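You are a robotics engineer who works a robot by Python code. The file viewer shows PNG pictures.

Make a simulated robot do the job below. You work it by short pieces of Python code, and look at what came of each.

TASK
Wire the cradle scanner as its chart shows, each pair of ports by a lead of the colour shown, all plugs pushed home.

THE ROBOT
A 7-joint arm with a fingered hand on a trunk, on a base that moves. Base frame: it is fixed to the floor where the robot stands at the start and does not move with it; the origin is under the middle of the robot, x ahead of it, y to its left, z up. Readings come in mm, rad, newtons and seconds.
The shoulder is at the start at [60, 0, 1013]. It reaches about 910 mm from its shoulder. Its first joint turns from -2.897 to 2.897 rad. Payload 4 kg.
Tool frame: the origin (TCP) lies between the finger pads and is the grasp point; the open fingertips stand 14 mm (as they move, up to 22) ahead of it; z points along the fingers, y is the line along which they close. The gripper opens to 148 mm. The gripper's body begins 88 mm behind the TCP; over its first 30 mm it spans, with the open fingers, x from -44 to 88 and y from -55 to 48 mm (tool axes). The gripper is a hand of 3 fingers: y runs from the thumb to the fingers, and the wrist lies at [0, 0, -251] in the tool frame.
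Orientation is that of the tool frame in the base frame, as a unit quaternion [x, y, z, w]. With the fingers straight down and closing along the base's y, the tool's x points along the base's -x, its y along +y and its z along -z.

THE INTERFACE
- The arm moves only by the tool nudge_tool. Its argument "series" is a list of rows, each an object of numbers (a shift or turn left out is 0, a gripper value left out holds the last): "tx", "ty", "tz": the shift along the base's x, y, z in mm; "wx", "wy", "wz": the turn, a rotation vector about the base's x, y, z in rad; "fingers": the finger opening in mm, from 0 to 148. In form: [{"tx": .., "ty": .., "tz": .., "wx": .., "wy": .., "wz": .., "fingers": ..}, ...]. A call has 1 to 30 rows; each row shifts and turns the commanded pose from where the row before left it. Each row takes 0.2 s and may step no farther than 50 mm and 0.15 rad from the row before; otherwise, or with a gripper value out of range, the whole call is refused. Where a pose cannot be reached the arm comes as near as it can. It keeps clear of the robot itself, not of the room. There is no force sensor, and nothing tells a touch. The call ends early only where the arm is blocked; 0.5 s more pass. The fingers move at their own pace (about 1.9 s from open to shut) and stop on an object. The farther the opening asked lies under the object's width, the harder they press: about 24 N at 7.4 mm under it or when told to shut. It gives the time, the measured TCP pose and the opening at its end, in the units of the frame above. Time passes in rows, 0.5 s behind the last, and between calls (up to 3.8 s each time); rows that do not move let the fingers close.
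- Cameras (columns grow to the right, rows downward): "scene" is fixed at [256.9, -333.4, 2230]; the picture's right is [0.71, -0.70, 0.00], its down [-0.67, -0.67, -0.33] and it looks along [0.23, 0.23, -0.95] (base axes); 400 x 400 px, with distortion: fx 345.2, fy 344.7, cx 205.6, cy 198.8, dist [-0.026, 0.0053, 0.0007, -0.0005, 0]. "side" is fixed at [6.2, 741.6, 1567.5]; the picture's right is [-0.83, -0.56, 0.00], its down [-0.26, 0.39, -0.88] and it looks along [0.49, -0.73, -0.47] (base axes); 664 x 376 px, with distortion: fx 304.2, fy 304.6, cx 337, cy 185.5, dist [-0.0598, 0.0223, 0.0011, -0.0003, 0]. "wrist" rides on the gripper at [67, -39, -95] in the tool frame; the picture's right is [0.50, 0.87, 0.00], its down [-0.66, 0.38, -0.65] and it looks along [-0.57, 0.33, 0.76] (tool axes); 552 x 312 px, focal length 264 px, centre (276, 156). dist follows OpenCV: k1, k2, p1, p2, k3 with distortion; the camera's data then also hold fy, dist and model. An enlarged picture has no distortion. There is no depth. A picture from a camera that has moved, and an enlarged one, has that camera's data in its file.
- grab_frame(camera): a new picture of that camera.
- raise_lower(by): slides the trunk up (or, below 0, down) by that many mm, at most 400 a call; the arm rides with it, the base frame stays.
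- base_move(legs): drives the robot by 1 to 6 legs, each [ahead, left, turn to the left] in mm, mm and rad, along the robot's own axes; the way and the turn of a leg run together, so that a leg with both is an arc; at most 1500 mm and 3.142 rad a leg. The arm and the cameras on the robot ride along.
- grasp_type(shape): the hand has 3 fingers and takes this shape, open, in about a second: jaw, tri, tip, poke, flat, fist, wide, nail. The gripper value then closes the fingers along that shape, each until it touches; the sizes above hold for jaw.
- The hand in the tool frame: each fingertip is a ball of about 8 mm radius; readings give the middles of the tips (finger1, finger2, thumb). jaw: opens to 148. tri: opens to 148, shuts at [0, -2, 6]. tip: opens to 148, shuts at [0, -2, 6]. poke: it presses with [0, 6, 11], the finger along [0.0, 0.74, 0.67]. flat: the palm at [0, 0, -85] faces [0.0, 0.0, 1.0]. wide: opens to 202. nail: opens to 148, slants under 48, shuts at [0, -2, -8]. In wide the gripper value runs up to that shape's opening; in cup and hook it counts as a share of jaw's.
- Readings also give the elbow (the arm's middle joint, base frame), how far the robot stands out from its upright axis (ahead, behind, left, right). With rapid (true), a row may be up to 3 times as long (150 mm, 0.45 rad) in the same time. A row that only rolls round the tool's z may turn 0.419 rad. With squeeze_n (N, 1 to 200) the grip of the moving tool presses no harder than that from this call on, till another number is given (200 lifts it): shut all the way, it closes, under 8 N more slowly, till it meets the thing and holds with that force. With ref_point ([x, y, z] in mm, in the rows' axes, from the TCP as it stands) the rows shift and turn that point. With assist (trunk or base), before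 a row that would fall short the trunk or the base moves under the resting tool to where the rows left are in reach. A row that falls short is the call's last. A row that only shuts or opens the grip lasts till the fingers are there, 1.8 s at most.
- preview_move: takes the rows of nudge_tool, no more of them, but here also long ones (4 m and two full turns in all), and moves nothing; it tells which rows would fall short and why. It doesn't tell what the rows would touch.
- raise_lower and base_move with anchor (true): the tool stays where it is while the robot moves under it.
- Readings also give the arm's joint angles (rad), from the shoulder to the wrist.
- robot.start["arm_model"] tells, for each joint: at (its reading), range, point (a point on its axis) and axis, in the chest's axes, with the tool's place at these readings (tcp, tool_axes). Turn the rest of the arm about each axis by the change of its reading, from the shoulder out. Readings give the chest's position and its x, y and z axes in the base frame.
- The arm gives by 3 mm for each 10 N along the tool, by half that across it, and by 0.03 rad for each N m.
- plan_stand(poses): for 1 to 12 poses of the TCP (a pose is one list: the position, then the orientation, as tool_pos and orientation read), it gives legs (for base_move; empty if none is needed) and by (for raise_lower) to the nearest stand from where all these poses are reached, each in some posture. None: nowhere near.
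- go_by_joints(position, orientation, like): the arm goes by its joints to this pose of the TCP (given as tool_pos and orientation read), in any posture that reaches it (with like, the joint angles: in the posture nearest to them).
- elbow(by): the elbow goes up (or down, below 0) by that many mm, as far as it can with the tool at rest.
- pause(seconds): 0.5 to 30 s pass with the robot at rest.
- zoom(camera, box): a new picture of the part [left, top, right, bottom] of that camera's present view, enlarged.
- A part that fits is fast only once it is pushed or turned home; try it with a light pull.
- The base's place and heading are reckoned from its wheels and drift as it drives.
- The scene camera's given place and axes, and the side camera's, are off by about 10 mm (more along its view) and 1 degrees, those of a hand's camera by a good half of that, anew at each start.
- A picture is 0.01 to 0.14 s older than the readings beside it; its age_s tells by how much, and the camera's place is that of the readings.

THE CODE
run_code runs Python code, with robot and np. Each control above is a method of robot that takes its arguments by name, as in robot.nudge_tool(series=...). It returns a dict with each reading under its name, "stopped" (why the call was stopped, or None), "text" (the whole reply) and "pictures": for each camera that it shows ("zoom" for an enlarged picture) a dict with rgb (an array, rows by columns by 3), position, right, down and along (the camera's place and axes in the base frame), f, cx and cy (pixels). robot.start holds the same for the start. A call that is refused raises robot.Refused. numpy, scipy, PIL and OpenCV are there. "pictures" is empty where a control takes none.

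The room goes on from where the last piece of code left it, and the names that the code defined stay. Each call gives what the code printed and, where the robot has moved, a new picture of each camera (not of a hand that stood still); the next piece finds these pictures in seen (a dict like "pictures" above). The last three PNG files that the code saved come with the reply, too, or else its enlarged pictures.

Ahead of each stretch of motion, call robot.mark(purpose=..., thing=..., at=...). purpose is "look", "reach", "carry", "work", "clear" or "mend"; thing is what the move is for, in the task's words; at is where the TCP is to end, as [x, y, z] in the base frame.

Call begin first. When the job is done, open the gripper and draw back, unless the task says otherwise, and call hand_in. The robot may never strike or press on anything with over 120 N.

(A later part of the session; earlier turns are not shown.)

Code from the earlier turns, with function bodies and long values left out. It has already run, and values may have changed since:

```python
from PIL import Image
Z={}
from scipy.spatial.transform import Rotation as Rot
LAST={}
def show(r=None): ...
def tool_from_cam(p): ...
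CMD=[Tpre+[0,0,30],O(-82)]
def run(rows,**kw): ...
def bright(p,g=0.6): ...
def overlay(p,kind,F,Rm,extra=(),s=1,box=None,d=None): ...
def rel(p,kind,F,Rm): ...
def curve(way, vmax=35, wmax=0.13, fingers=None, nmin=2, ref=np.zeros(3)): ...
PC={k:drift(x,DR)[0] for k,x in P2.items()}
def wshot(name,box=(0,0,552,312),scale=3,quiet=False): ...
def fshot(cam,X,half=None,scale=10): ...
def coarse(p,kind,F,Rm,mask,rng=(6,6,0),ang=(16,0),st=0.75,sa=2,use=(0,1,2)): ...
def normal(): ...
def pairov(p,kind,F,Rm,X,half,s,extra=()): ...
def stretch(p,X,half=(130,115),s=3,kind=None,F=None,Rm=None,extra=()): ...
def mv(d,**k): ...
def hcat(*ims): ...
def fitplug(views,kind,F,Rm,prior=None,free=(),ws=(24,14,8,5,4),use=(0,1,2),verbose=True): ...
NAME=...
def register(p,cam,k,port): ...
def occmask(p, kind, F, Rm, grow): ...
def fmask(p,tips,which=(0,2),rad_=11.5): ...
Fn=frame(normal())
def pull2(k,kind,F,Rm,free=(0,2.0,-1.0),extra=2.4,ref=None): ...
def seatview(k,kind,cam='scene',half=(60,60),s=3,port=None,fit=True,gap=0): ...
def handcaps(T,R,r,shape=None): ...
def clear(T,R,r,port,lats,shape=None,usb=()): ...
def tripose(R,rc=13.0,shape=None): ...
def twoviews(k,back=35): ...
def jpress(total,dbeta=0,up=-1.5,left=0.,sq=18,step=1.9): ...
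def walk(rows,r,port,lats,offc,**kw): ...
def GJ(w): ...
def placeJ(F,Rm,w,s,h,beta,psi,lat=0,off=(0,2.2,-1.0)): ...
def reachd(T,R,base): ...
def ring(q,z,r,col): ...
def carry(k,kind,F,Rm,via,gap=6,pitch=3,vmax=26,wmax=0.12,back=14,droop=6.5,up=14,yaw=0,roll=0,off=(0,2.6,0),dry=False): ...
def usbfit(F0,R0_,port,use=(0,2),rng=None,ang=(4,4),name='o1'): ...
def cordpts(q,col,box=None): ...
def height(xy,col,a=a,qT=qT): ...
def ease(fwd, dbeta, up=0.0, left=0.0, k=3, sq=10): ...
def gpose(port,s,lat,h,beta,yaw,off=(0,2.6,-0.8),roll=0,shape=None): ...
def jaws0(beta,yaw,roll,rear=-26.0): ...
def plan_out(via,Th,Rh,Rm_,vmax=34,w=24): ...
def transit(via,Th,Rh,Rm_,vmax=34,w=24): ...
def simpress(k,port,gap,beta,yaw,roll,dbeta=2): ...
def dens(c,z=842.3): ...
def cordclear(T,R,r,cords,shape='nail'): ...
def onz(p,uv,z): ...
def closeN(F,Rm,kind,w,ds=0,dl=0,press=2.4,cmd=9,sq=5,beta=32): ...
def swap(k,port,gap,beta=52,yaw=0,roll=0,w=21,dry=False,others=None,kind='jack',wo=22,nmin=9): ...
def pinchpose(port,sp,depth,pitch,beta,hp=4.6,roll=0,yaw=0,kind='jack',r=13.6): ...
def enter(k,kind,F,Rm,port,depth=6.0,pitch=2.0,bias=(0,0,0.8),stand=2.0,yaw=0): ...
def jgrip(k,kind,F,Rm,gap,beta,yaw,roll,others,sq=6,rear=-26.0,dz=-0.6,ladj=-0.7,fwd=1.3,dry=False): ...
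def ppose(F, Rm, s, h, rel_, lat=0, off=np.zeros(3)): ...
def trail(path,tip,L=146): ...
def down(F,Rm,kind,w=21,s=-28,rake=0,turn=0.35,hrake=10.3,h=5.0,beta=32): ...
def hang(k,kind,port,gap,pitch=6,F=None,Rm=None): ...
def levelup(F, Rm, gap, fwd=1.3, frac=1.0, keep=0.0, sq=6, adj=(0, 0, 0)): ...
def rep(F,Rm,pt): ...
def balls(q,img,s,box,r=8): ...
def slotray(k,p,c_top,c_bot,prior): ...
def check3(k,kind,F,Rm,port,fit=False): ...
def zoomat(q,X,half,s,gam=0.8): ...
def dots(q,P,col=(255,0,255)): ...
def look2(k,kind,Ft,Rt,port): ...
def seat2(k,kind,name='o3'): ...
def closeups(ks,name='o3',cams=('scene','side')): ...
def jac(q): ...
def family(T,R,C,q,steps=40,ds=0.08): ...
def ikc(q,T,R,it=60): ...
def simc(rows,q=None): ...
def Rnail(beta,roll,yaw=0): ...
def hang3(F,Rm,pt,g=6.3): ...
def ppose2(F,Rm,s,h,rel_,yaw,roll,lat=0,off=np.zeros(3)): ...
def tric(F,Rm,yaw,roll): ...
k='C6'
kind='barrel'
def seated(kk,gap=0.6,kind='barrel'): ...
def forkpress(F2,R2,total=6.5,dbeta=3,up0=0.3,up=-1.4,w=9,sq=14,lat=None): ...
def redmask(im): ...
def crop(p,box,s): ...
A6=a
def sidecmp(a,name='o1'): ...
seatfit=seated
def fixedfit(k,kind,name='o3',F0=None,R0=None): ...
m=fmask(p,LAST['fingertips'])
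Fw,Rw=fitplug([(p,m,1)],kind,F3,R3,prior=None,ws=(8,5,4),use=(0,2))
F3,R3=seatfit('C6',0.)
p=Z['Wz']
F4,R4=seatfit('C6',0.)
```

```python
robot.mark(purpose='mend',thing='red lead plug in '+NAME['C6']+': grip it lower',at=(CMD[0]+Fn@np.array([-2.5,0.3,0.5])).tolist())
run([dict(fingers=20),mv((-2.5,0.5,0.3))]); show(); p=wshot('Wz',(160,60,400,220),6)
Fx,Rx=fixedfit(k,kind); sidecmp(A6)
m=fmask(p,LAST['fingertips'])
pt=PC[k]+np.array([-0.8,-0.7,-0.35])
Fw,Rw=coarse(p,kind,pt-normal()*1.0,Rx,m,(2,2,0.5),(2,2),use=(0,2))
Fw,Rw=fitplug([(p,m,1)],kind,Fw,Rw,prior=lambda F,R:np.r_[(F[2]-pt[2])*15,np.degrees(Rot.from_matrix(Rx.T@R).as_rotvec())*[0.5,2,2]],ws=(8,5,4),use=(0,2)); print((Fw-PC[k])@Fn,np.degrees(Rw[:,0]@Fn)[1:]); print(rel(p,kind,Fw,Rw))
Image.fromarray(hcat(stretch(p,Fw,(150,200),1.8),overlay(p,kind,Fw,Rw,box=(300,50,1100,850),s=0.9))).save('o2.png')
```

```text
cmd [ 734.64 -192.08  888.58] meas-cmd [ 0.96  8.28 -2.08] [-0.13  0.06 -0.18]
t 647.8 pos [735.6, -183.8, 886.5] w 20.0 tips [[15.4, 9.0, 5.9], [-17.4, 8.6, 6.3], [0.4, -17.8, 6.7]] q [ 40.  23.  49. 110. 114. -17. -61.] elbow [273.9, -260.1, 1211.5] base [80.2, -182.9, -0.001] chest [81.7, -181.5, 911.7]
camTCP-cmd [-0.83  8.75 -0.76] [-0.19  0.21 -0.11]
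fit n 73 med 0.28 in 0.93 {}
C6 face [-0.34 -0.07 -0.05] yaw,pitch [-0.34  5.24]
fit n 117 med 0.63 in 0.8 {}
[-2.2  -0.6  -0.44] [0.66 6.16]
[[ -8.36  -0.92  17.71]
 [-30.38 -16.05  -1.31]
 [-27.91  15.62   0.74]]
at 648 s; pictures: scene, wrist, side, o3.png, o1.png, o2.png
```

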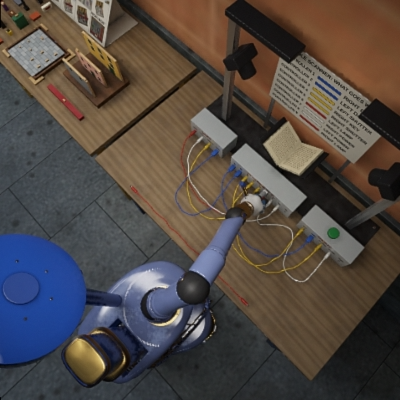

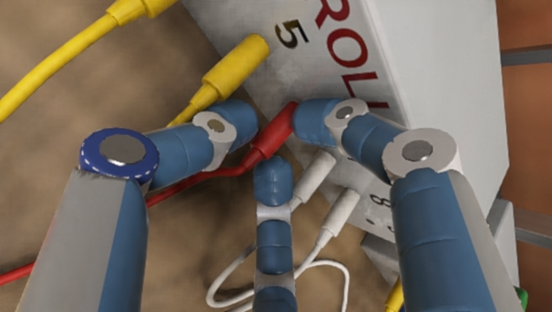

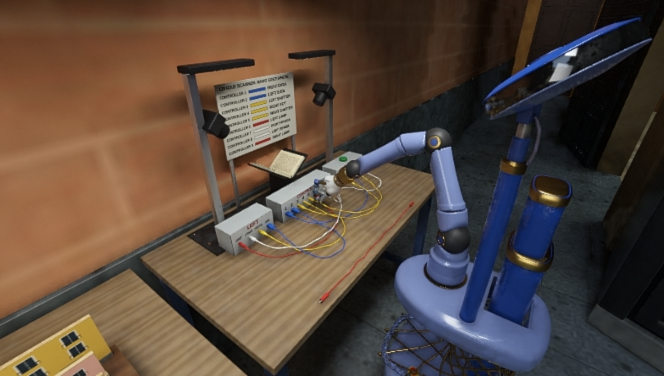

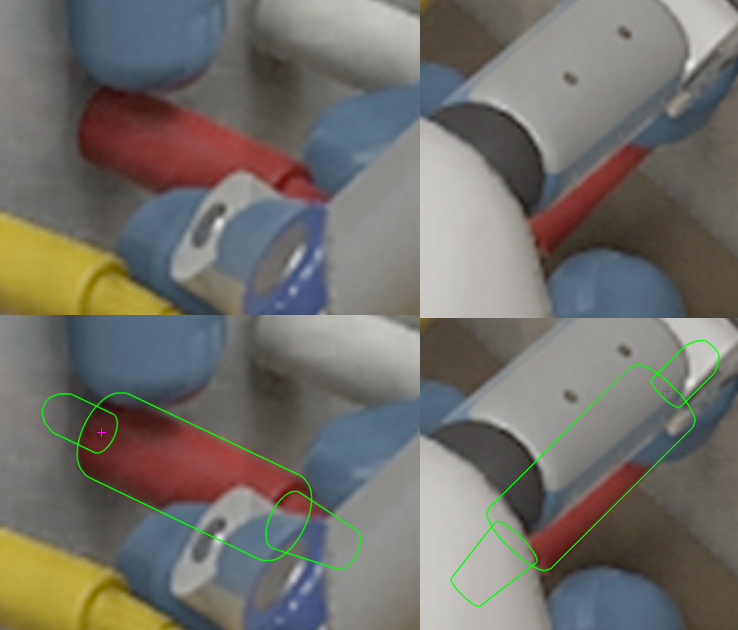

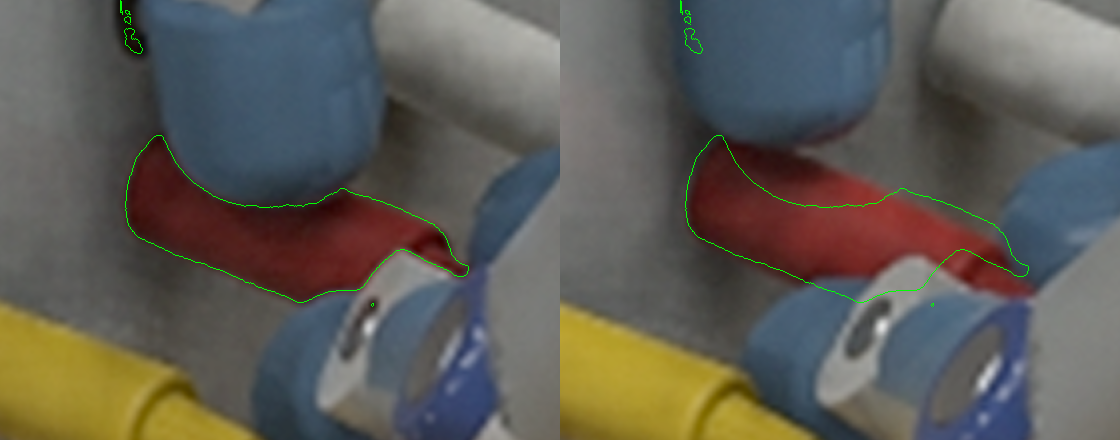

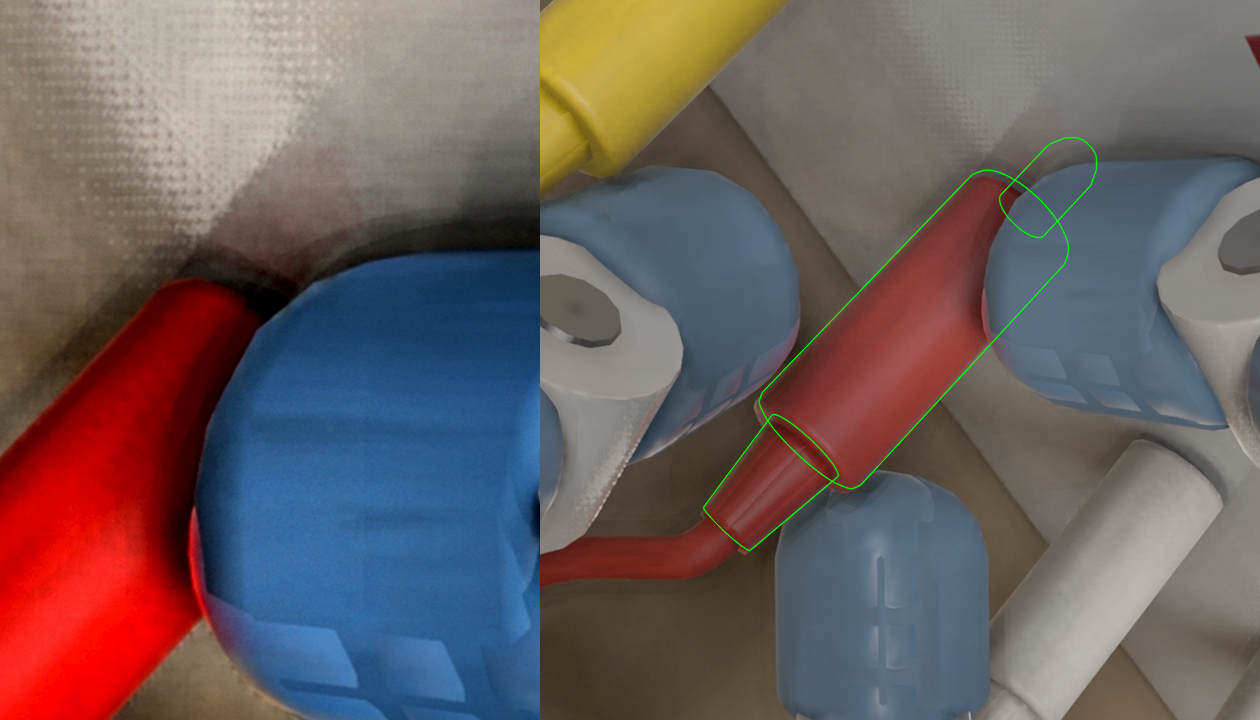

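```python
pt=PC[k]+np.array([-1.3,-0.6,-0.35])
for beta,h in ((46,-2.5),(49,-1.5),(52,-0.5),(55,0)):
  for rear in (-27.5,-29):
    s0=jaws0(beta,0,-2,rear); Tg,Rg=ppose2(pt,Fn,s0,h,beta,0,-2)
    c,r_,t=tripose(Rg,shape='jaw')
    print(beta,h,rear,'tips',(t+[s0,0,h]).round(1)[:2].tolist(),[(rr,clear(Tg,Rg,rr,pt,[36,-36],shape='jaw')) for rr in (13.5,16.5)])
```

```text
46 -2.5 -27.5 tips [[-12.2, -0.5, 10.5], [-27.5, -12.6, -5.8]] [(13.5, {36: (0.9, -1.0), -36: (0.5, -2.7), 'table': 26.3, 'panel': 4.2}), (16.5, {36: (-0.9, -3.3), -36: (-0.9, -4.9), 'table': 25.1, 'panel': 2.1})]
46 -2.5 -29 tips [[-13.7, -0.5, 10.5], [-29.0, -12.6, -5.8]] [(13.5, {36: (1.7, -0.9), -36: (1.3, -2.6), 'table': 26.3, 'panel': 5.7}), (16.5, {36: (-0.2, -3.2), -36: (-0.2, -4.8), 'table': 25.1, 'panel': 3.6})]
49 -1.5 -27.5 tips [[-13.2, -0.5, 11.5], [-27.5, -12.4, -5.3]] [(13.5, {36: (1.0, -1.7), -36: (0.7, -3.4), 'table': 26.6, 'panel': 5.4}), (16.5, {36: (-0.8, -3.9), -36: (-0.7, -5.6), 'table': 25.4, 'panel': 3.4})]
49 -1.5 -29 tips [[-14.7, -0.5, 11.5], [-29.0, -12.4, -5.3]] [(13.5, {36: (1.8, -1.6), -36: (1.6, -3.3), 'table': 26.6, 'panel': 6.9}), (16.5, {36: (-0.0, -3.8), -36: (0.1, -5.4), 'table': 25.4, 'panel': 4.9})]
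52 -0.5 -27.5 tips [[-14.3, -0.5, 12.5], [-27.5, -12.3, -4.8]] [(13.5, {36: (1.1, -2.3), -36: (0.9, -4.2), 'table': 27.1, 'panel': 6.5}), (16.5, {36: (-0.7, -4.6), -36: (-0.5, -6.3), 'table': 25.8, 'panel': 4.6})]
52 -0.5 -29 tips [[-15.8, -0.5, 12.5], [-29.0, -12.3, -4.8]] [(13.5, {36: (2.0, -2.2), -36: (1.8, -4.0), 'table': 27.1, 'panel': 8.0}), (16.5, {36: (0.1, -4.4), -36: (0.3, -6.2), 'table': 25.8, 'panel': 6.1})]
55 0 -27.5 tips [[-15.3, -0.5, 13.0], [-27.5, -12.1, -4.8]] [(13.5, {36: (1.1, -3.5), -36: (1.1, -5.3), 'table': 26.9, 'panel': 7.4}), (16.5, {36: (-0.6, -5.5), -36: (-0.2, -7.3), 'table': 25.6, 'panel': 5.7})]
55 0 -29 tips [[-16.8, -0.5, 13.0], [-29.0, -12.1, -4.8]] [(13.5, {36: (2.0, -3.4), -36: (2.1, -5.3), 'table': 26.9, 'panel': 8.9}), (16.5, {36: (0.3, -5.5), -36: (0.6, -7.2), 'table': 25.6, 'panel': 7.2})]
at 648 s; pictures: none, as the robot has not moved
```

```python
off=np.array([-0.6,8.7,-0.7])
s0=jaws0(50,0,-2,-28.3); Tg,Rg=ppose2(pt,Fn,s0,-1.3,50,0,-2,off=off); print(Tg-CMD[0])
robot.mark(purpose='mend',thing='red lead plug in '+NAME['C6']+': grip it lower',at=Tg.tolist())
run(curve([(Tg,Rg)],vmax=2.5,wmax=0.03,fingers=17)); show(); p=wshot('Wz',(160,60,400,220),6)
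Fx,Rx=fixedfit(k,kind)
def wfit(Rx,gap=1.0,dz=-0.35):
    p=Z['Wz']; m=fmask(p,LAST['fingertips']); pt=PC[k]+np.array([-0.8,-0.7,dz])
    Fw,Rw=coarse(p,kind,pt-normal()*gap,Rx,m,(2,2,0.5),(2,2),use=(0,2))
    Fw,Rw=fitplug([(p,m,1)],kind,Fw,Rw,prior=lambda F,R:np.r_[(F[2]-pt[2])*15,np.degrees(Rot.from_matrix(Rx.T@R).as_rotvec())*[0.5,2,2]],ws=(8,5,4),use=(0,2)); print('wrist',(Fw-PC[k])@Fn,np.degrees(Rw[:,0]@Fn)[1:]); print(rel(p,kind,Fw,Rw))
    Image.fromarray(hcat(stretch(p,Fw,(150,200),1.8),overlay(p,kind,Fw,Rw,box=(300,50,1100,850),s=0.9))).save('o2.png'); return Fw,Rw
Fw,Rw=wfit(Rx)
b=fshot('side',PC['C6']-normal()*30,half=(25,18),scale=12); c_=fshot('scene',PC['C6']-normal()*30,half=(18,18),scale=12)
Image.fromarray(hcat(bright(b,0.8)['rgb'],bright(c_,0.8)['rgb'])).save('o1.png')
```

```text
[-0.7   0.53 -3.52]
cmd [ 733.95 -191.56  885.07] meas-cmd [ 0.15  8.96 -1.17] [-0.17  0.15 -0.15]
t 648.9 pos [734.1, -182.6, 883.9] w 16.9 tips [[13.8, 7.0, 6.2], [-13.3, 8.2, 5.8], [-0.5, -16.3, 5.7]] q [ 27.  18.  31. 114.  92.  -8. -35.] elbow [270.5, -227.5, 1222.2] base [80.3, -182.9, -0.001] chest [81.7, -181.6, 912.0]
camTCP-cmd [-1.19  8.74 -0.35] [-0.16  0.27 -0.07]
fit n 56 med 0.32 in 0.98 {}
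C6 face [ 0.11 -0.09 -0.03] yaw,pitch [-0.55  3.45]
fit n 112 med 0.54 in 0.95 {}
wrist [-2.97 -0.71 -0.44] [-0.44  4.54]
[[-11.41   0.43  13.69]
 [-27.75 -13.7   -2.71]
 [-28.75  13.93  -2.57]]
at 649 s; pictures: scene, wrist, side, o3.png, o2.png, o1.png
```

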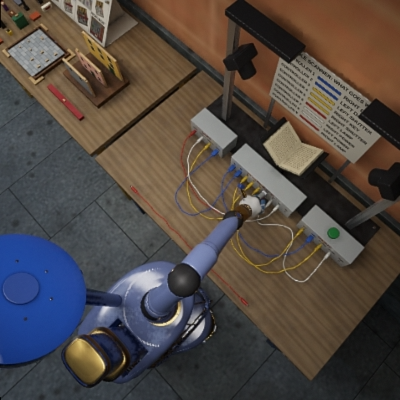

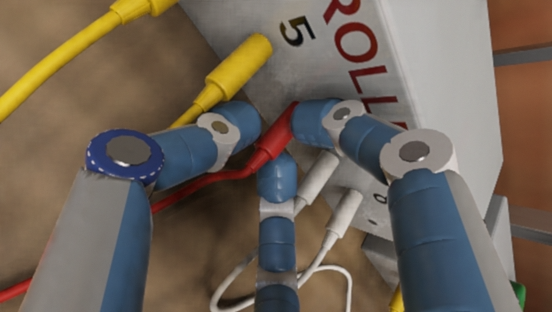

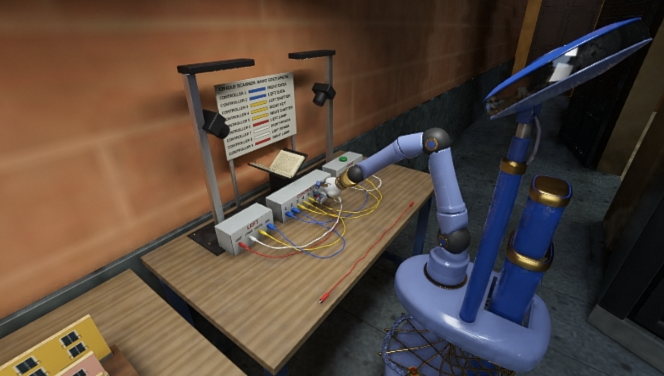

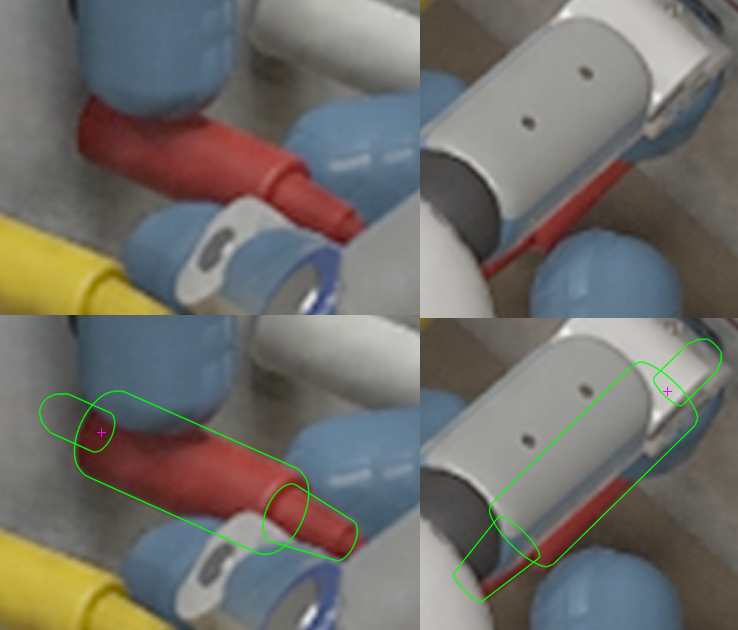

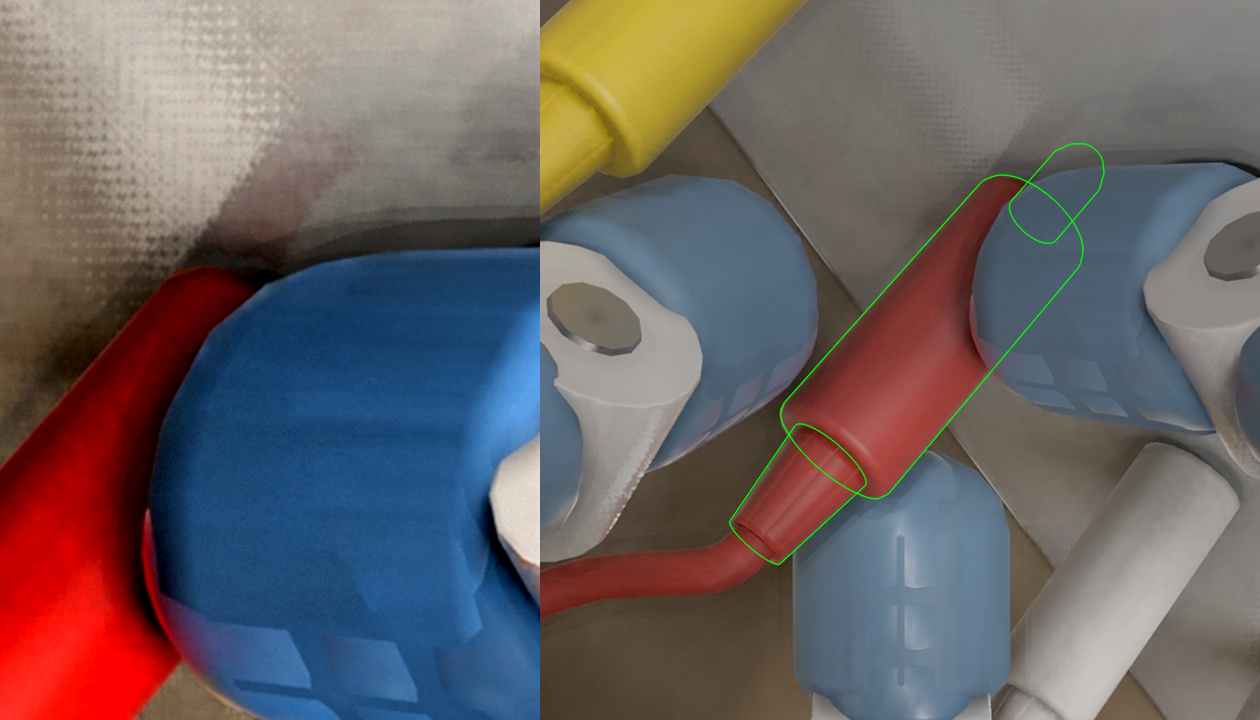

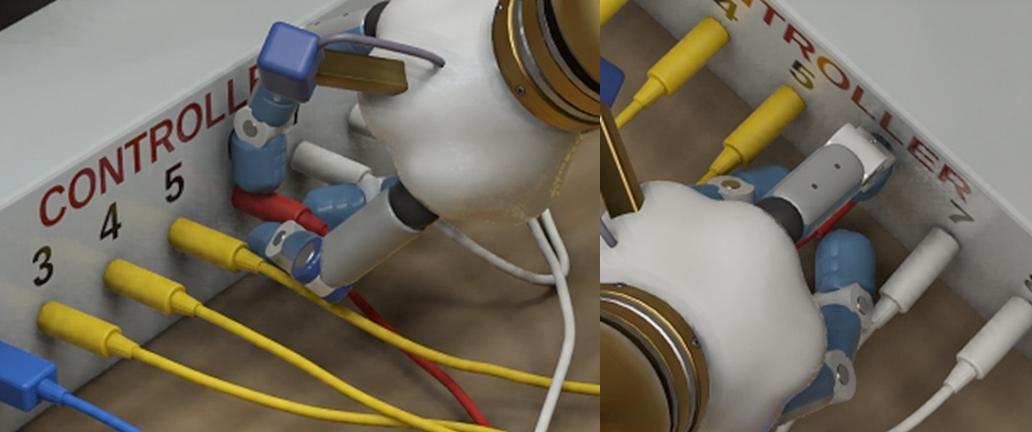

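```python
robot.mark(purpose='mend',thing='red lead plug in '+NAME['C6']+': press home',at=(CMD[0]+Fn@np.array([5.5,0,0])).tolist())
rows=[dict(fingers=0),mv((1.2,0,0.7))]
run(rows,squeeze_n=9); show()
rows=[mv((1.3,0,0.1)),mv((1.6,0,-0.3)),mv((1.4,0,-0.5))]
print(simc(rows).round(0)); run(rows,squeeze_n=16); show()
p=wshot('Wz',(160,60,400,220),6); Fx,Rx=fixedfit(k,kind); Fw,Rw=wfit(Rx,0); sidecmp(A6)
```

```text
cmd [ 735.15 -191.57  885.77] meas-cmd [0.25 9.87 1.63] [-0.03 -0.07 -0.06]
t 650.2 pos [735.4, -181.7, 887.4] w 9.2 tips [[11.8, 6.2, 6.3], [-11.2, 6.7, 5.7], [0.0, -11.9, 6.6]] q [ 27.  18.  31. 113.  92.  -8. -35.] elbow [270.5, -227.5, 1222.2] base [80.2, -182.9, -0.001] chest [81.2, -181.7, 912.0]
[[  28.   19.   31.  113.   92.   -7.  -36.    0.  272. -229. 1221.]
 [  28.   19.   31.  113.   92.   -7.  -36.    0.  273. -230. 1220.]
 [  28.   19.   31.  112.   92.   -7.  -37.    0.  275. -230. 1219.]]
cmd [ 739.45 -191.64  885.07] meas-cmd [-3.85  9.24  1.83] [-0.09 -0.35 -0.06]
t 651.1 pos [735.6, -182.4, 886.9] w 9.3 tips [[10.2, 5.4, 5.2], [-11.2, 6.7, 5.7], [0.8, -10.5, 5.6]] q [ 26.  19.  31. 113.  90.  -8. -33.] elbow [270.7, -226.9, 1220.4] base [80.2, -182.9, -0.001] chest [80.3, -182.1, 910.7]
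camTCP-cmd [-3.16  9.04  3.38] [-0.19 -0.35 -0.13]
fit n 58 med 0.43 in 0.95 {}
C6 face [ 1.26 -0.33  0.16] yaw,pitch [-0.18 -3.51]
fit n 79 med 0.02 in 0.91 {}
wrist [-0.27 -1.54 -0.34] [-0.54 -2.95]
[[-15.7    1.15  13.35]
 [-25.88 -10.3   -1.65]
 [-25.08  10.54   0.5 ]]
at 651 s; pictures: scene, wrist, side, o3.png, o2.png, o1.png
```

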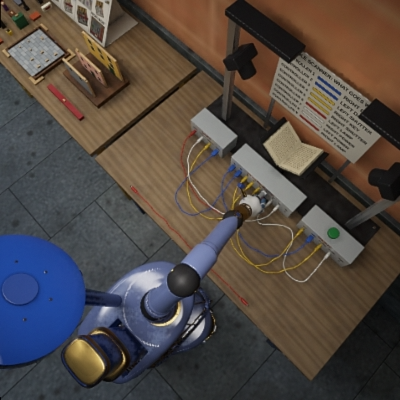

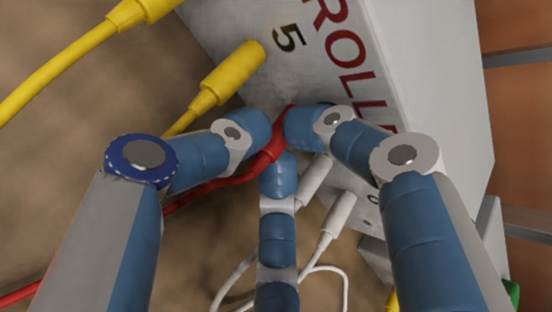

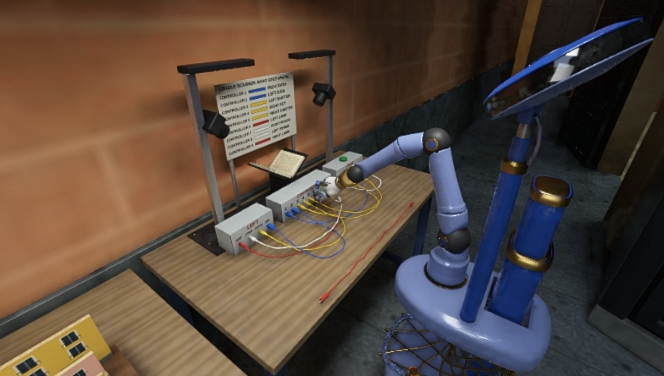

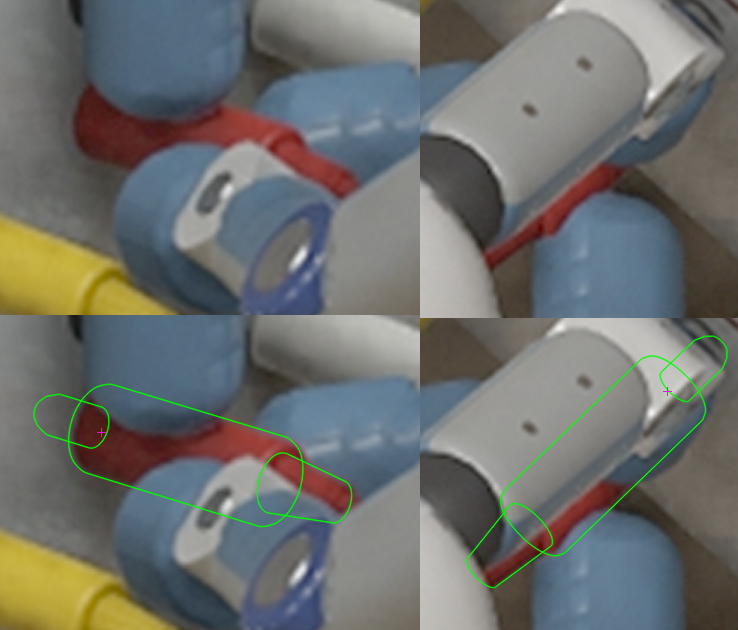

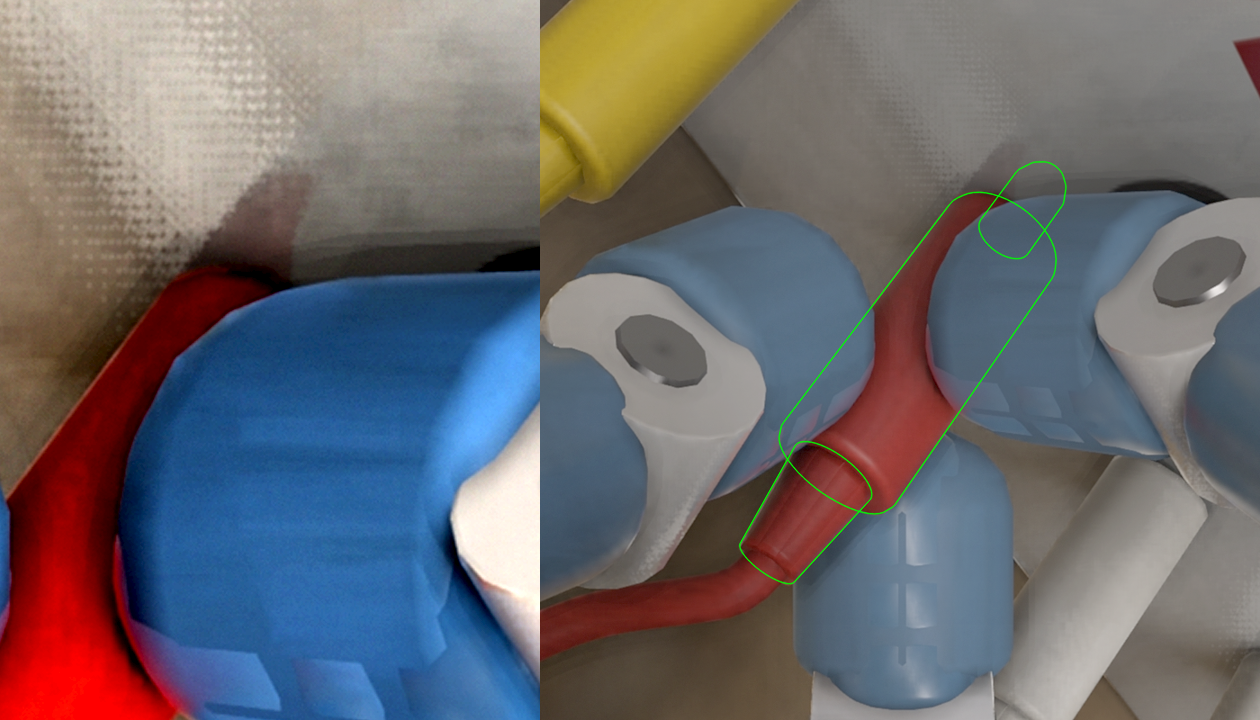

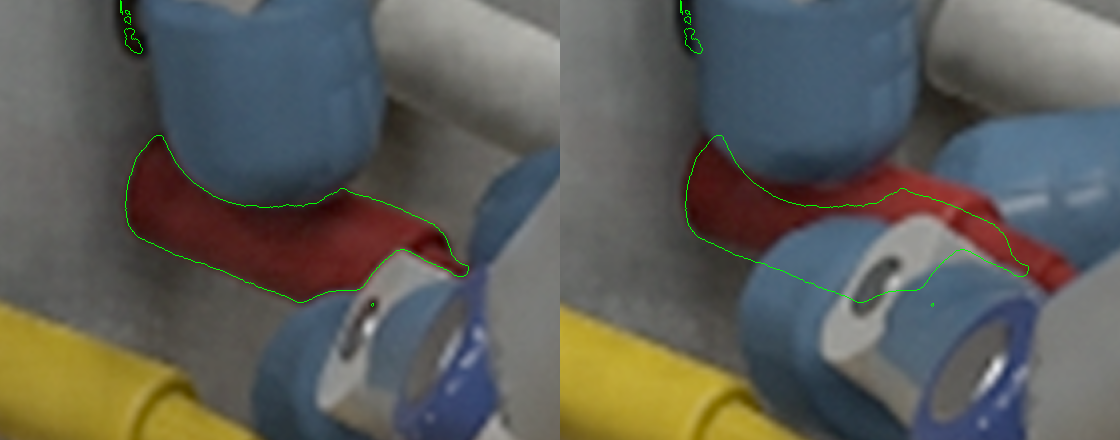

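```python
run([mv((0.3,0,-0.9)),mv((0,0,-0.6))]); 
a0=fshot('side',PC[k]-normal()*30,half=(25,18),scale=12); fixedfit(k,kind)
robot.mark(purpose='work',thing='light pull on the red lead plug in '+NAME[k],at=(CMD[0]+Fn@np.array([-5.6,0,1.2])).tolist())
run([mv((-2.0,0,0.4)),mv((-2.2,0,0.5)),mv((-1.4,0,0.3))]); show()
p=wshot('Wz',(160,60,400,220),6); Fx,Rx=fixedfit(k,kind); Fw,Rw=wfit(Rx,0); sidecmp(a0)
```

```text
cmd [ 739.74 -191.65  883.57] meas-cmd [-4.14  9.15  3.03] [-0.18 -0.52 -0.07]
fit n 58 med 0.45 in 0.93 {}
C6 face [ 1.75 -0.37  0.12] yaw,pitch [ 0.75 -1.9 ]
cmd [ 734.15 -191.56  884.77] meas-cmd [-0.45  8.16  2.33] [-0.05 -0.59 -0.01]
t 652.6 pos [733.7, -183.4, 887.1] w 9.3 tips [[10.8, 5.4, 5.9], [-10.9, 7.9, 6.0], [0.8, -10.5, 5.6]] q [ 27.  18.  31. 114.  86.  -7. -29.] elbow [271.4, -227.6, 1220.2] base [80.4, -182.9, -0.001] chest [80.8, -182.8, 910.3]
camTCP-cmd [1.13 9.05 2.66] [-0.11 -0.55 -0.16]
fit n 54 med 0.35 in 0.94 {}
C6 face [ 0.94 -0.29  0.23] yaw,pitch [ 0.47 -1.97]
fit n 80 med 0.49 in 0.96 {}
wrist [-0.71 -0.97 -0.4 ] [ 0.13 -1.52]
[[-15.04   1.11  12.79]
 [-25.79 -11.39  -1.53]
 [-25.45  10.34   0.17]]
at 653 s; pictures: scene, wrist, side, o3.png, o2.png, o1.png
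```

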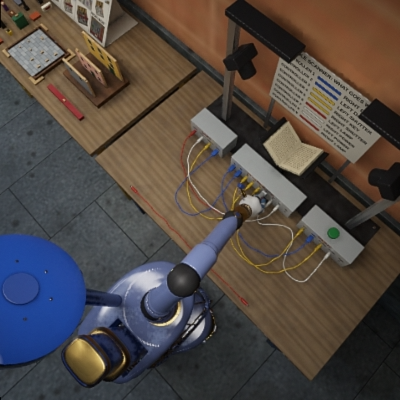

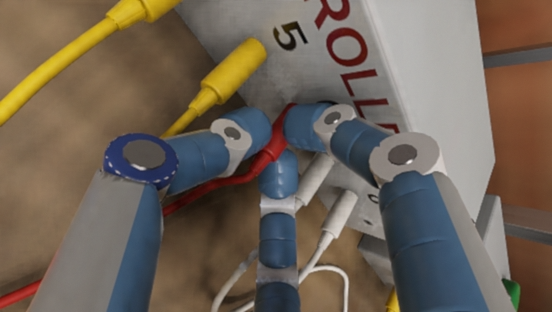

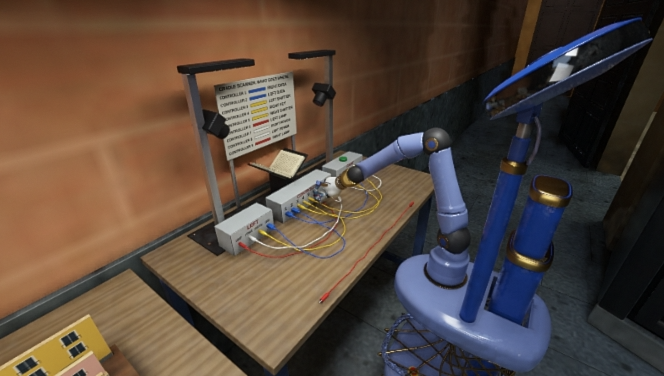

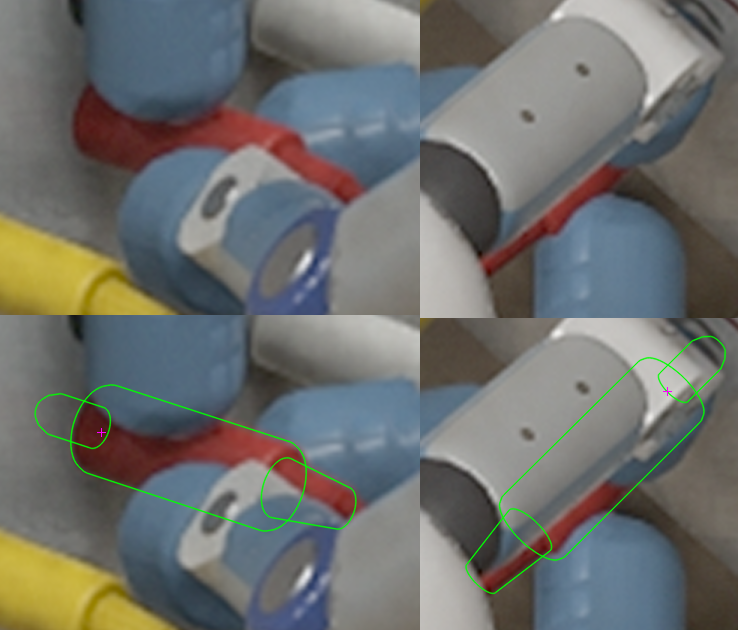

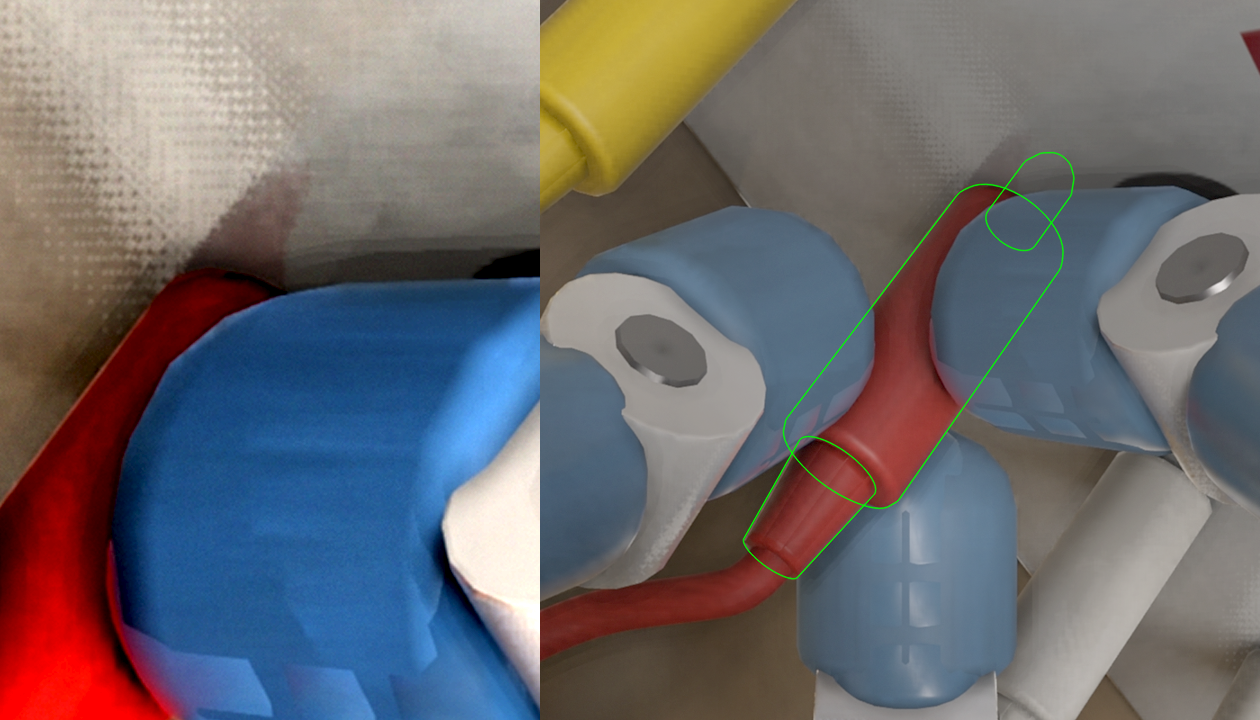

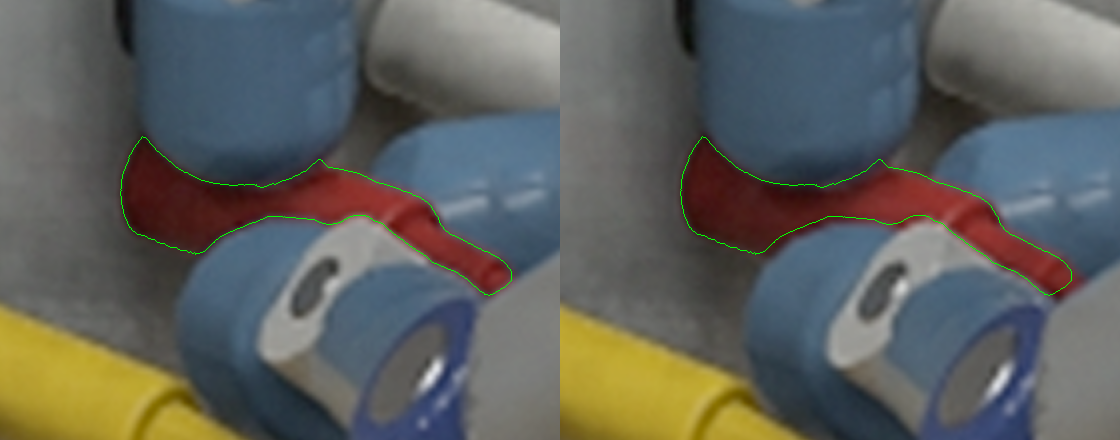

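```python
REPRESS=['C7']
T0,R0=CMD[0].copy(),CMD[1].copy(); zt=R0[:,2]; off=np.array([-0.6,8.7,-0.7])
p7=PC['C7']+np.array([-1.5,-0.6,-0.35])
for yaw in (0,-3,3):
    s0=jaws0(50,yaw,0,-28.3); Ta,Ra=ppose2(p7,Fn,s0-9,17,50,yaw,0,off=off); Tg,Rg=ppose2(p7,Fn,s0,-0.8,50,yaw,0,off=off)
    Tv,Rv=ppose2((p7+PC['C6'])/2,Fn,s0-17,27,49,yaw/2,-1,off=off)
    rows1=curve([(T0-zt*13+[0,0,5],R0),(Tv,Rv),(Ta,Ra)],vmax=10,wmax=0.05)
    keep=CMD[0],CMD[1]; CMD[0],CMD[1]=Ta,Ra; rows2=curve([(Tg,Rg)],vmax=6); CMD[0],CMD[1]=keep
    print(yaw,len(rows1)); print(simc(rows1+rows2).round(0)[[0,2,4,len(rows1)-1,-1]]); print(clear(Tg+off,Rg,16.5,p7,[36,-36],shape='jaw'))
yaw=0
s0=jaws0(50,yaw,0,-28.3); Ta,Ra=ppose2(p7,Fn,s0-9,17,50,yaw,0,off=off); Tv,Rv=ppose2((p7+PC['C6'])/2,Fn,s0-17,27,49,yaw/2,-1,off=off)
rows1=curve([(T0-zt*13+[0,0,5],R0),(Tv,Rv),(Ta,Ra)],vmax=10,wmax=0.05)
walk(rows1,17,p7,[72,36,0,-36],off,shape='jaw')
```

```text
0 8
[[  28.   18.   31.  114.   96.   -6.  -39.    0.  265. -228. 1222.]
 [  36.   16.   40.  114.  110.   -8.  -54.    0.  251. -234. 1226.]
 [  47.   17.   50.  114.  120.  -11.  -68.    0.  242. -250. 1226.]
 [  42.   17.   42.  114.  113.   -7.  -63.    0.  250. -248. 1224.]
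 [  29.   18.   27.  113.  102.   -4.  -50.    0.  267. -233. 1221.]]
{36: (-0.4, -4.6), -36: (-0.4, -4.6), 'table': 26.4, 'panel': 4.7}
-3 8
[[  28.   17.   31.  114.   96.   -6.  -39.    0.  265. -228. 1222.]
 [  37.   16.   40.  114.  110.   -8.  -55.    0.  251. -236. 1226.]
 [  50.   18.   53.  113.  122.  -11.  -71.    0.  242. -258. 1224.]
 [  49.   19.   50.  113.  118.   -8.  -72.    0.  250. -267. 1220.]
 [  38.   20.   36.  113.  112.   -4.  -64.    0.  266. -253. 1217.]]
{36: (0.7, -3.6), -36: (-2.2, -5.7), 'table': 26.4, 'panel': 4.1}
3 8
[[  28.   17.   31.  114.   96.   -6.  -39.    0.  265. -228. 1222.]
 [  35.   16.   39.  114.  109.   -8.  -53.    0.  252. -233. 1226.]
 [  44.   16.   47.  113.  119.  -12.  -64.    0.  243. -244. 1227.]
 [  36.   16.   36.  114.  107.   -9.  -53.    0.  252. -237. 1226.]
 [  28.   18.   28.  113.   93.   -7.  -38.    0.  268. -232. 1220.]]
{36: (-2.2, -5.7), -36: (0.7, -3.6), 'table': 26.4, 'panel': 4.1}
{72: (1.4, -2.0), 36: (0.8, 7.2), 0: (1.0, -3.5), -36: (32.6, 20.3), 'table': 28.7, 'panel': 7.2}
{72: (6.3, 3.6), 36: (3.6, 5.5), 0: (5.5, 1.7), -36: (35.6, 25.1), 'table': 35.9, 'panel': 12.6}
{72: (12.7, 10.7), 36: (6.6, 7.2), 0: (9.0, 7.2), -36: (37.3, 29.7), 'table': 42.9, 'panel': 16.2}
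{72: (23.1, 20.9), 36: (9.6, 9.8), 0: (11.6, 10.6), -36: (35.9, 31.9), 'table': 50.3, 'panel': 19.0}
{72: (31.9, 28.9), 36: (12.9, 12.9), 0: (12.5, 12.5), -36: (32.2, 28.6), 'table': 54.1, 'panel': 20.2}
{72: (36.1, 32.5), 36: (13.1, 12.9), 0: (10.9, 11.1), -36: (25.8, 23.1), 'table': 52.8, 'panel': 19.1}
{72: (37.9, 33.7), 36: (11.3, 11.0), 0: (8.5, 9.2), -36: (16.3, 14.7), 'table': 47.9, 'panel': 15.8}
{72: (38.5, 32.2), 36: (10.3, 9.1), 0: (7.3, 9.1), -36: (10.3, 9.1), 'table': 44.0, 'panel': 13.4}
at 653 s; pictures: none, as the robot has not moved
```

```python
robot.mark(purpose='clear',thing='red lead plug in '+NAME['C6'],at=(T0-zt*13+[0,0,5]).tolist())
run([dict(fingers=17.5)])
robot.mark(purpose='mend',thing='white lead plug in '+NAME['C7']+': press home again',at=Ta.tolist())
run(rows1); show(); k='C7'; THING='white lead plug'
p=wshot('Wz',(160,60,400,220),6)
for kk,kd in (('C4','jack'),('C5','jack'),('C6','barrel'),('C7','barrel'),('C8','barrel')):
    for cam in ('scene','side'):
        try: seatview(kk,kd,cam)
        except Exception as e_: print(kk,cam,'hidden')
Fx,Rx=fixedfit(k,kind); Fw,Rw=wfit(Fn.copy(),0.7)
```

```text
cmd [ 734.15 -191.56  884.77] meas-cmd [ 0.45  9.86 -0.37] [-0.03 -0.07 -0.06]
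cmd [ 724.24 -227.19  903.38] meas-cmd [ 1.66  9.69 -1.18] [ 0.24  0.09 -0.1 ]
t 656.0 pos [725.9, -217.5, 902.2] w 17.4 tips [[13.8, 8.1, 6.6], [-15.5, 8.4, 6.6], [-0.5, -16.4, 6.0]] q [ 36.  16.  36. 114. 114.  -6. -61.] elbow [251.0, -238.6, 1226.5] base [80.3, -182.9, -0.001] chest [81.0, -182.8, 910.6]
camTCP-cmd [ 2.54  8.86 -1.28] [ 0.24  0.07 -0.28]
fit n 45 med 0.38 in 1.0 {}
C4 scene face [ 0.03 -0.04 -0.02] yaw,pitch [-0.46 -0.  ]
fit n 67 med 0.04 in 1.0 {}
C4 side face [-0.2   0.11 -0.14] yaw,pitch [-2.03 -0.02]
fit n 62 med 0.04 in 1.0 {}
C5 scene face [ 0.11 -0.19 -0.04] yaw,pitch [-0.33 -0.21]
fit n 67 med 0.08 in 1.0 {}
C5 side face [-0.02  0.   -0.02] yaw,pitch [-1.54 -0.  ]
fit n 69 med 0.39 in 1.0 {}
C6 scene face [ 0.19 -0.02 -0.02] yaw,pitch [ 0.42 -0.31]
fit n 64 med 0.03 in 1.0 {}
C6 side face [ 0.12  0.   -0.01] yaw,pitch [-1.62  0.3 ]
fit n 33 med 0.44 in 0.94 {}
C7 scene face [ 1.22 -0.24 -0.02] yaw,pitch [1.47 0.25]
fit n 31 med 0.36 in 0.9 {}
C7 side face [-1.64 -0.05  0.05] yaw,pitch [-0.64 -0.69]
fit n 74 med 0.47 in 0.99 {}
C8 scene face [-0.16 -0.14 -0.03] yaw,pitch [ 1.32 -0.79]
fit n 43 med 0.41 in 0.98 {}
C8 side face [ 1.37  0.01 -0.01] yaw,pitch [ 3.89 -0.62]
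fit n 55 med 0.36 in 0.93 {}
C7 face [-0.78 -0.32 -0.17] yaw,pitch [ 0.88 -0.2 ]
fit n 90 med 0.42 in 0.89 {}
wrist [-1.42 -1.14 -0.32] [0.91 0.41]
[[-18.62   0.8   30.32]
 [-35.3  -13.68  11.07]
 [-34.77  15.28  12.03]]
at 656 s; pictures: scene, wrist, side, o3.png, o2.png
```

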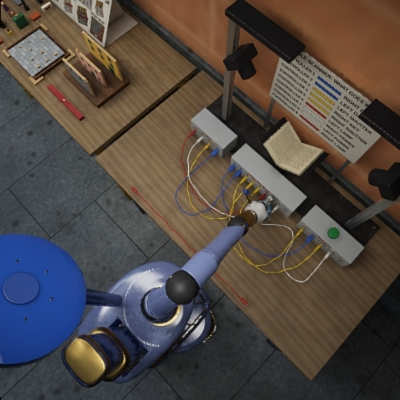

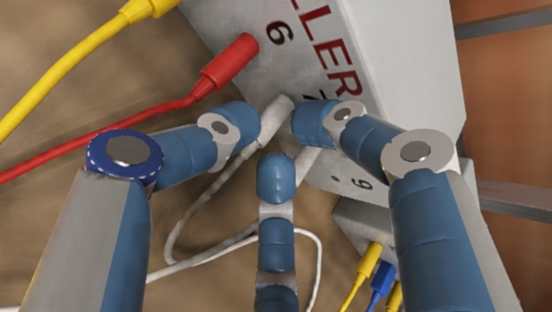

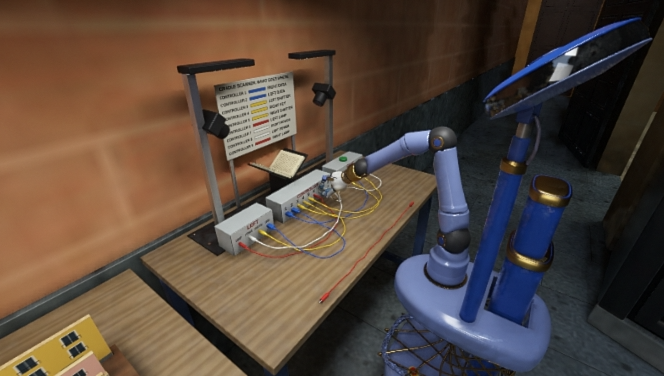

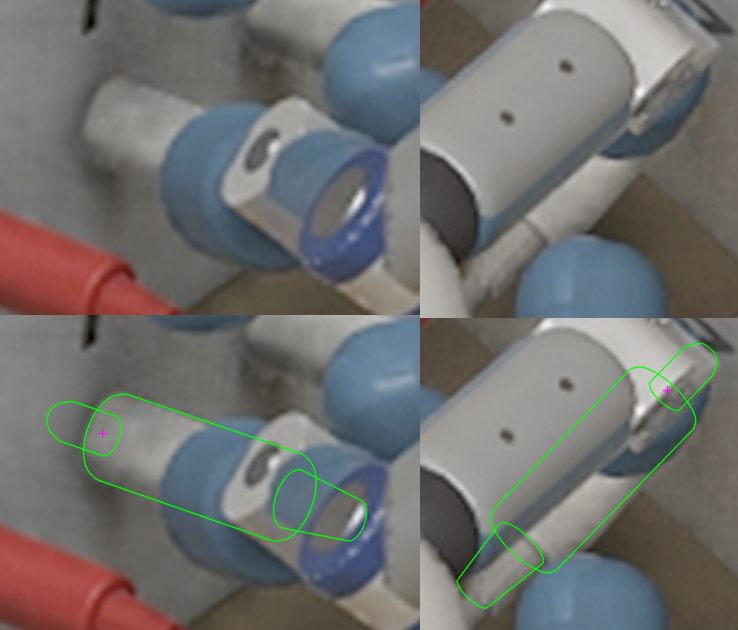

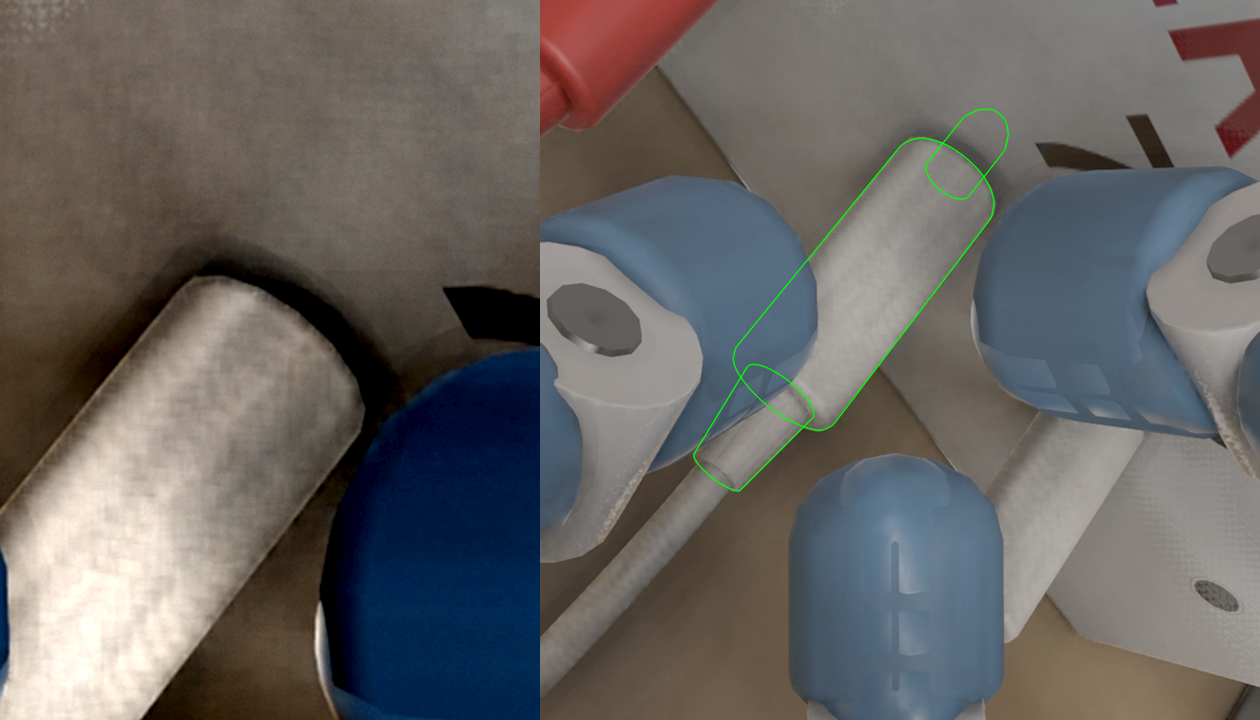

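```python
off=tool_from_cam(Z['Wz'])[0]-CMD[0]
s0=jaws0(50,0,0,-27.8); Tg,Rg=ppose2(Fw,Fn,s0,-0.9,50,0,0,off=off); Tm,_=ppose2(Fw,Fn,s0-3.5,6,50,0,0,off=off); print(Tg-CMD[0])
robot.mark(purpose='mend',thing='white lead plug in '+NAME['C7']+': grip its body',at=Tg.tolist())
run(curve([(Tm,Rg),(Tg,Rg)],vmax=5)); show(); p=wshot('Wz',(160,60,400,220),6)
Fx,Rx=fixedfit(k,kind); Fw,Rw=wfit(Fn.copy(),0.7)
b=fshot('side',PC[k]-normal()*30,half=(25,18),scale=12); c_=fshot('scene',PC[k]-normal()*30,half=(18,18),scale=12); A7=b
Image.fromarray(hcat(bright(b,0.8)['rgb'],bright(c_,0.8)['rgb'])).save('o1.png')
```

```text
[  6.42  -0.83 -17.29]
cmd [ 730.66 -228.02  886.09] meas-cmd [-1.26  8.42  0.01] [ 0.23  0.24 -0.14]
t 657.3 pos [729.4, -219.6, 886.1] w 17.5 tips [[13.8, 8.1, 6.6], [-14.4, 9.3, 6.1], [-0.5, -16.4, 6.0]] q [ 23.  17.  21. 114. 104.  -2. -49.] elbow [260.9, -220.2, 1223.6] base [80.2, -182.9, -0.001] chest [80.9, -182.8, 910.6]
camTCP-cmd [-1.35  9.26 -0.4 ] [ 0.19  0.16 -0.21]
fit n 69 med 0.22 in 1.0 {}
C7 face [-0.65 -0.11  0.09] yaw,pitch [1.77 2.5 ]
fit n 108 med 0.5 in 0.95 {}
wrist [-2.14  0.48 -0.42] [0.65 0.74]
[[-15.41  -1.3   14.05]
 [-31.61 -16.15  -3.68]
 [-31.78  13.07  -4.13]]
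at 657 s; pictures: scene, wrist, side, o3.png, o2.png, o1.png
```

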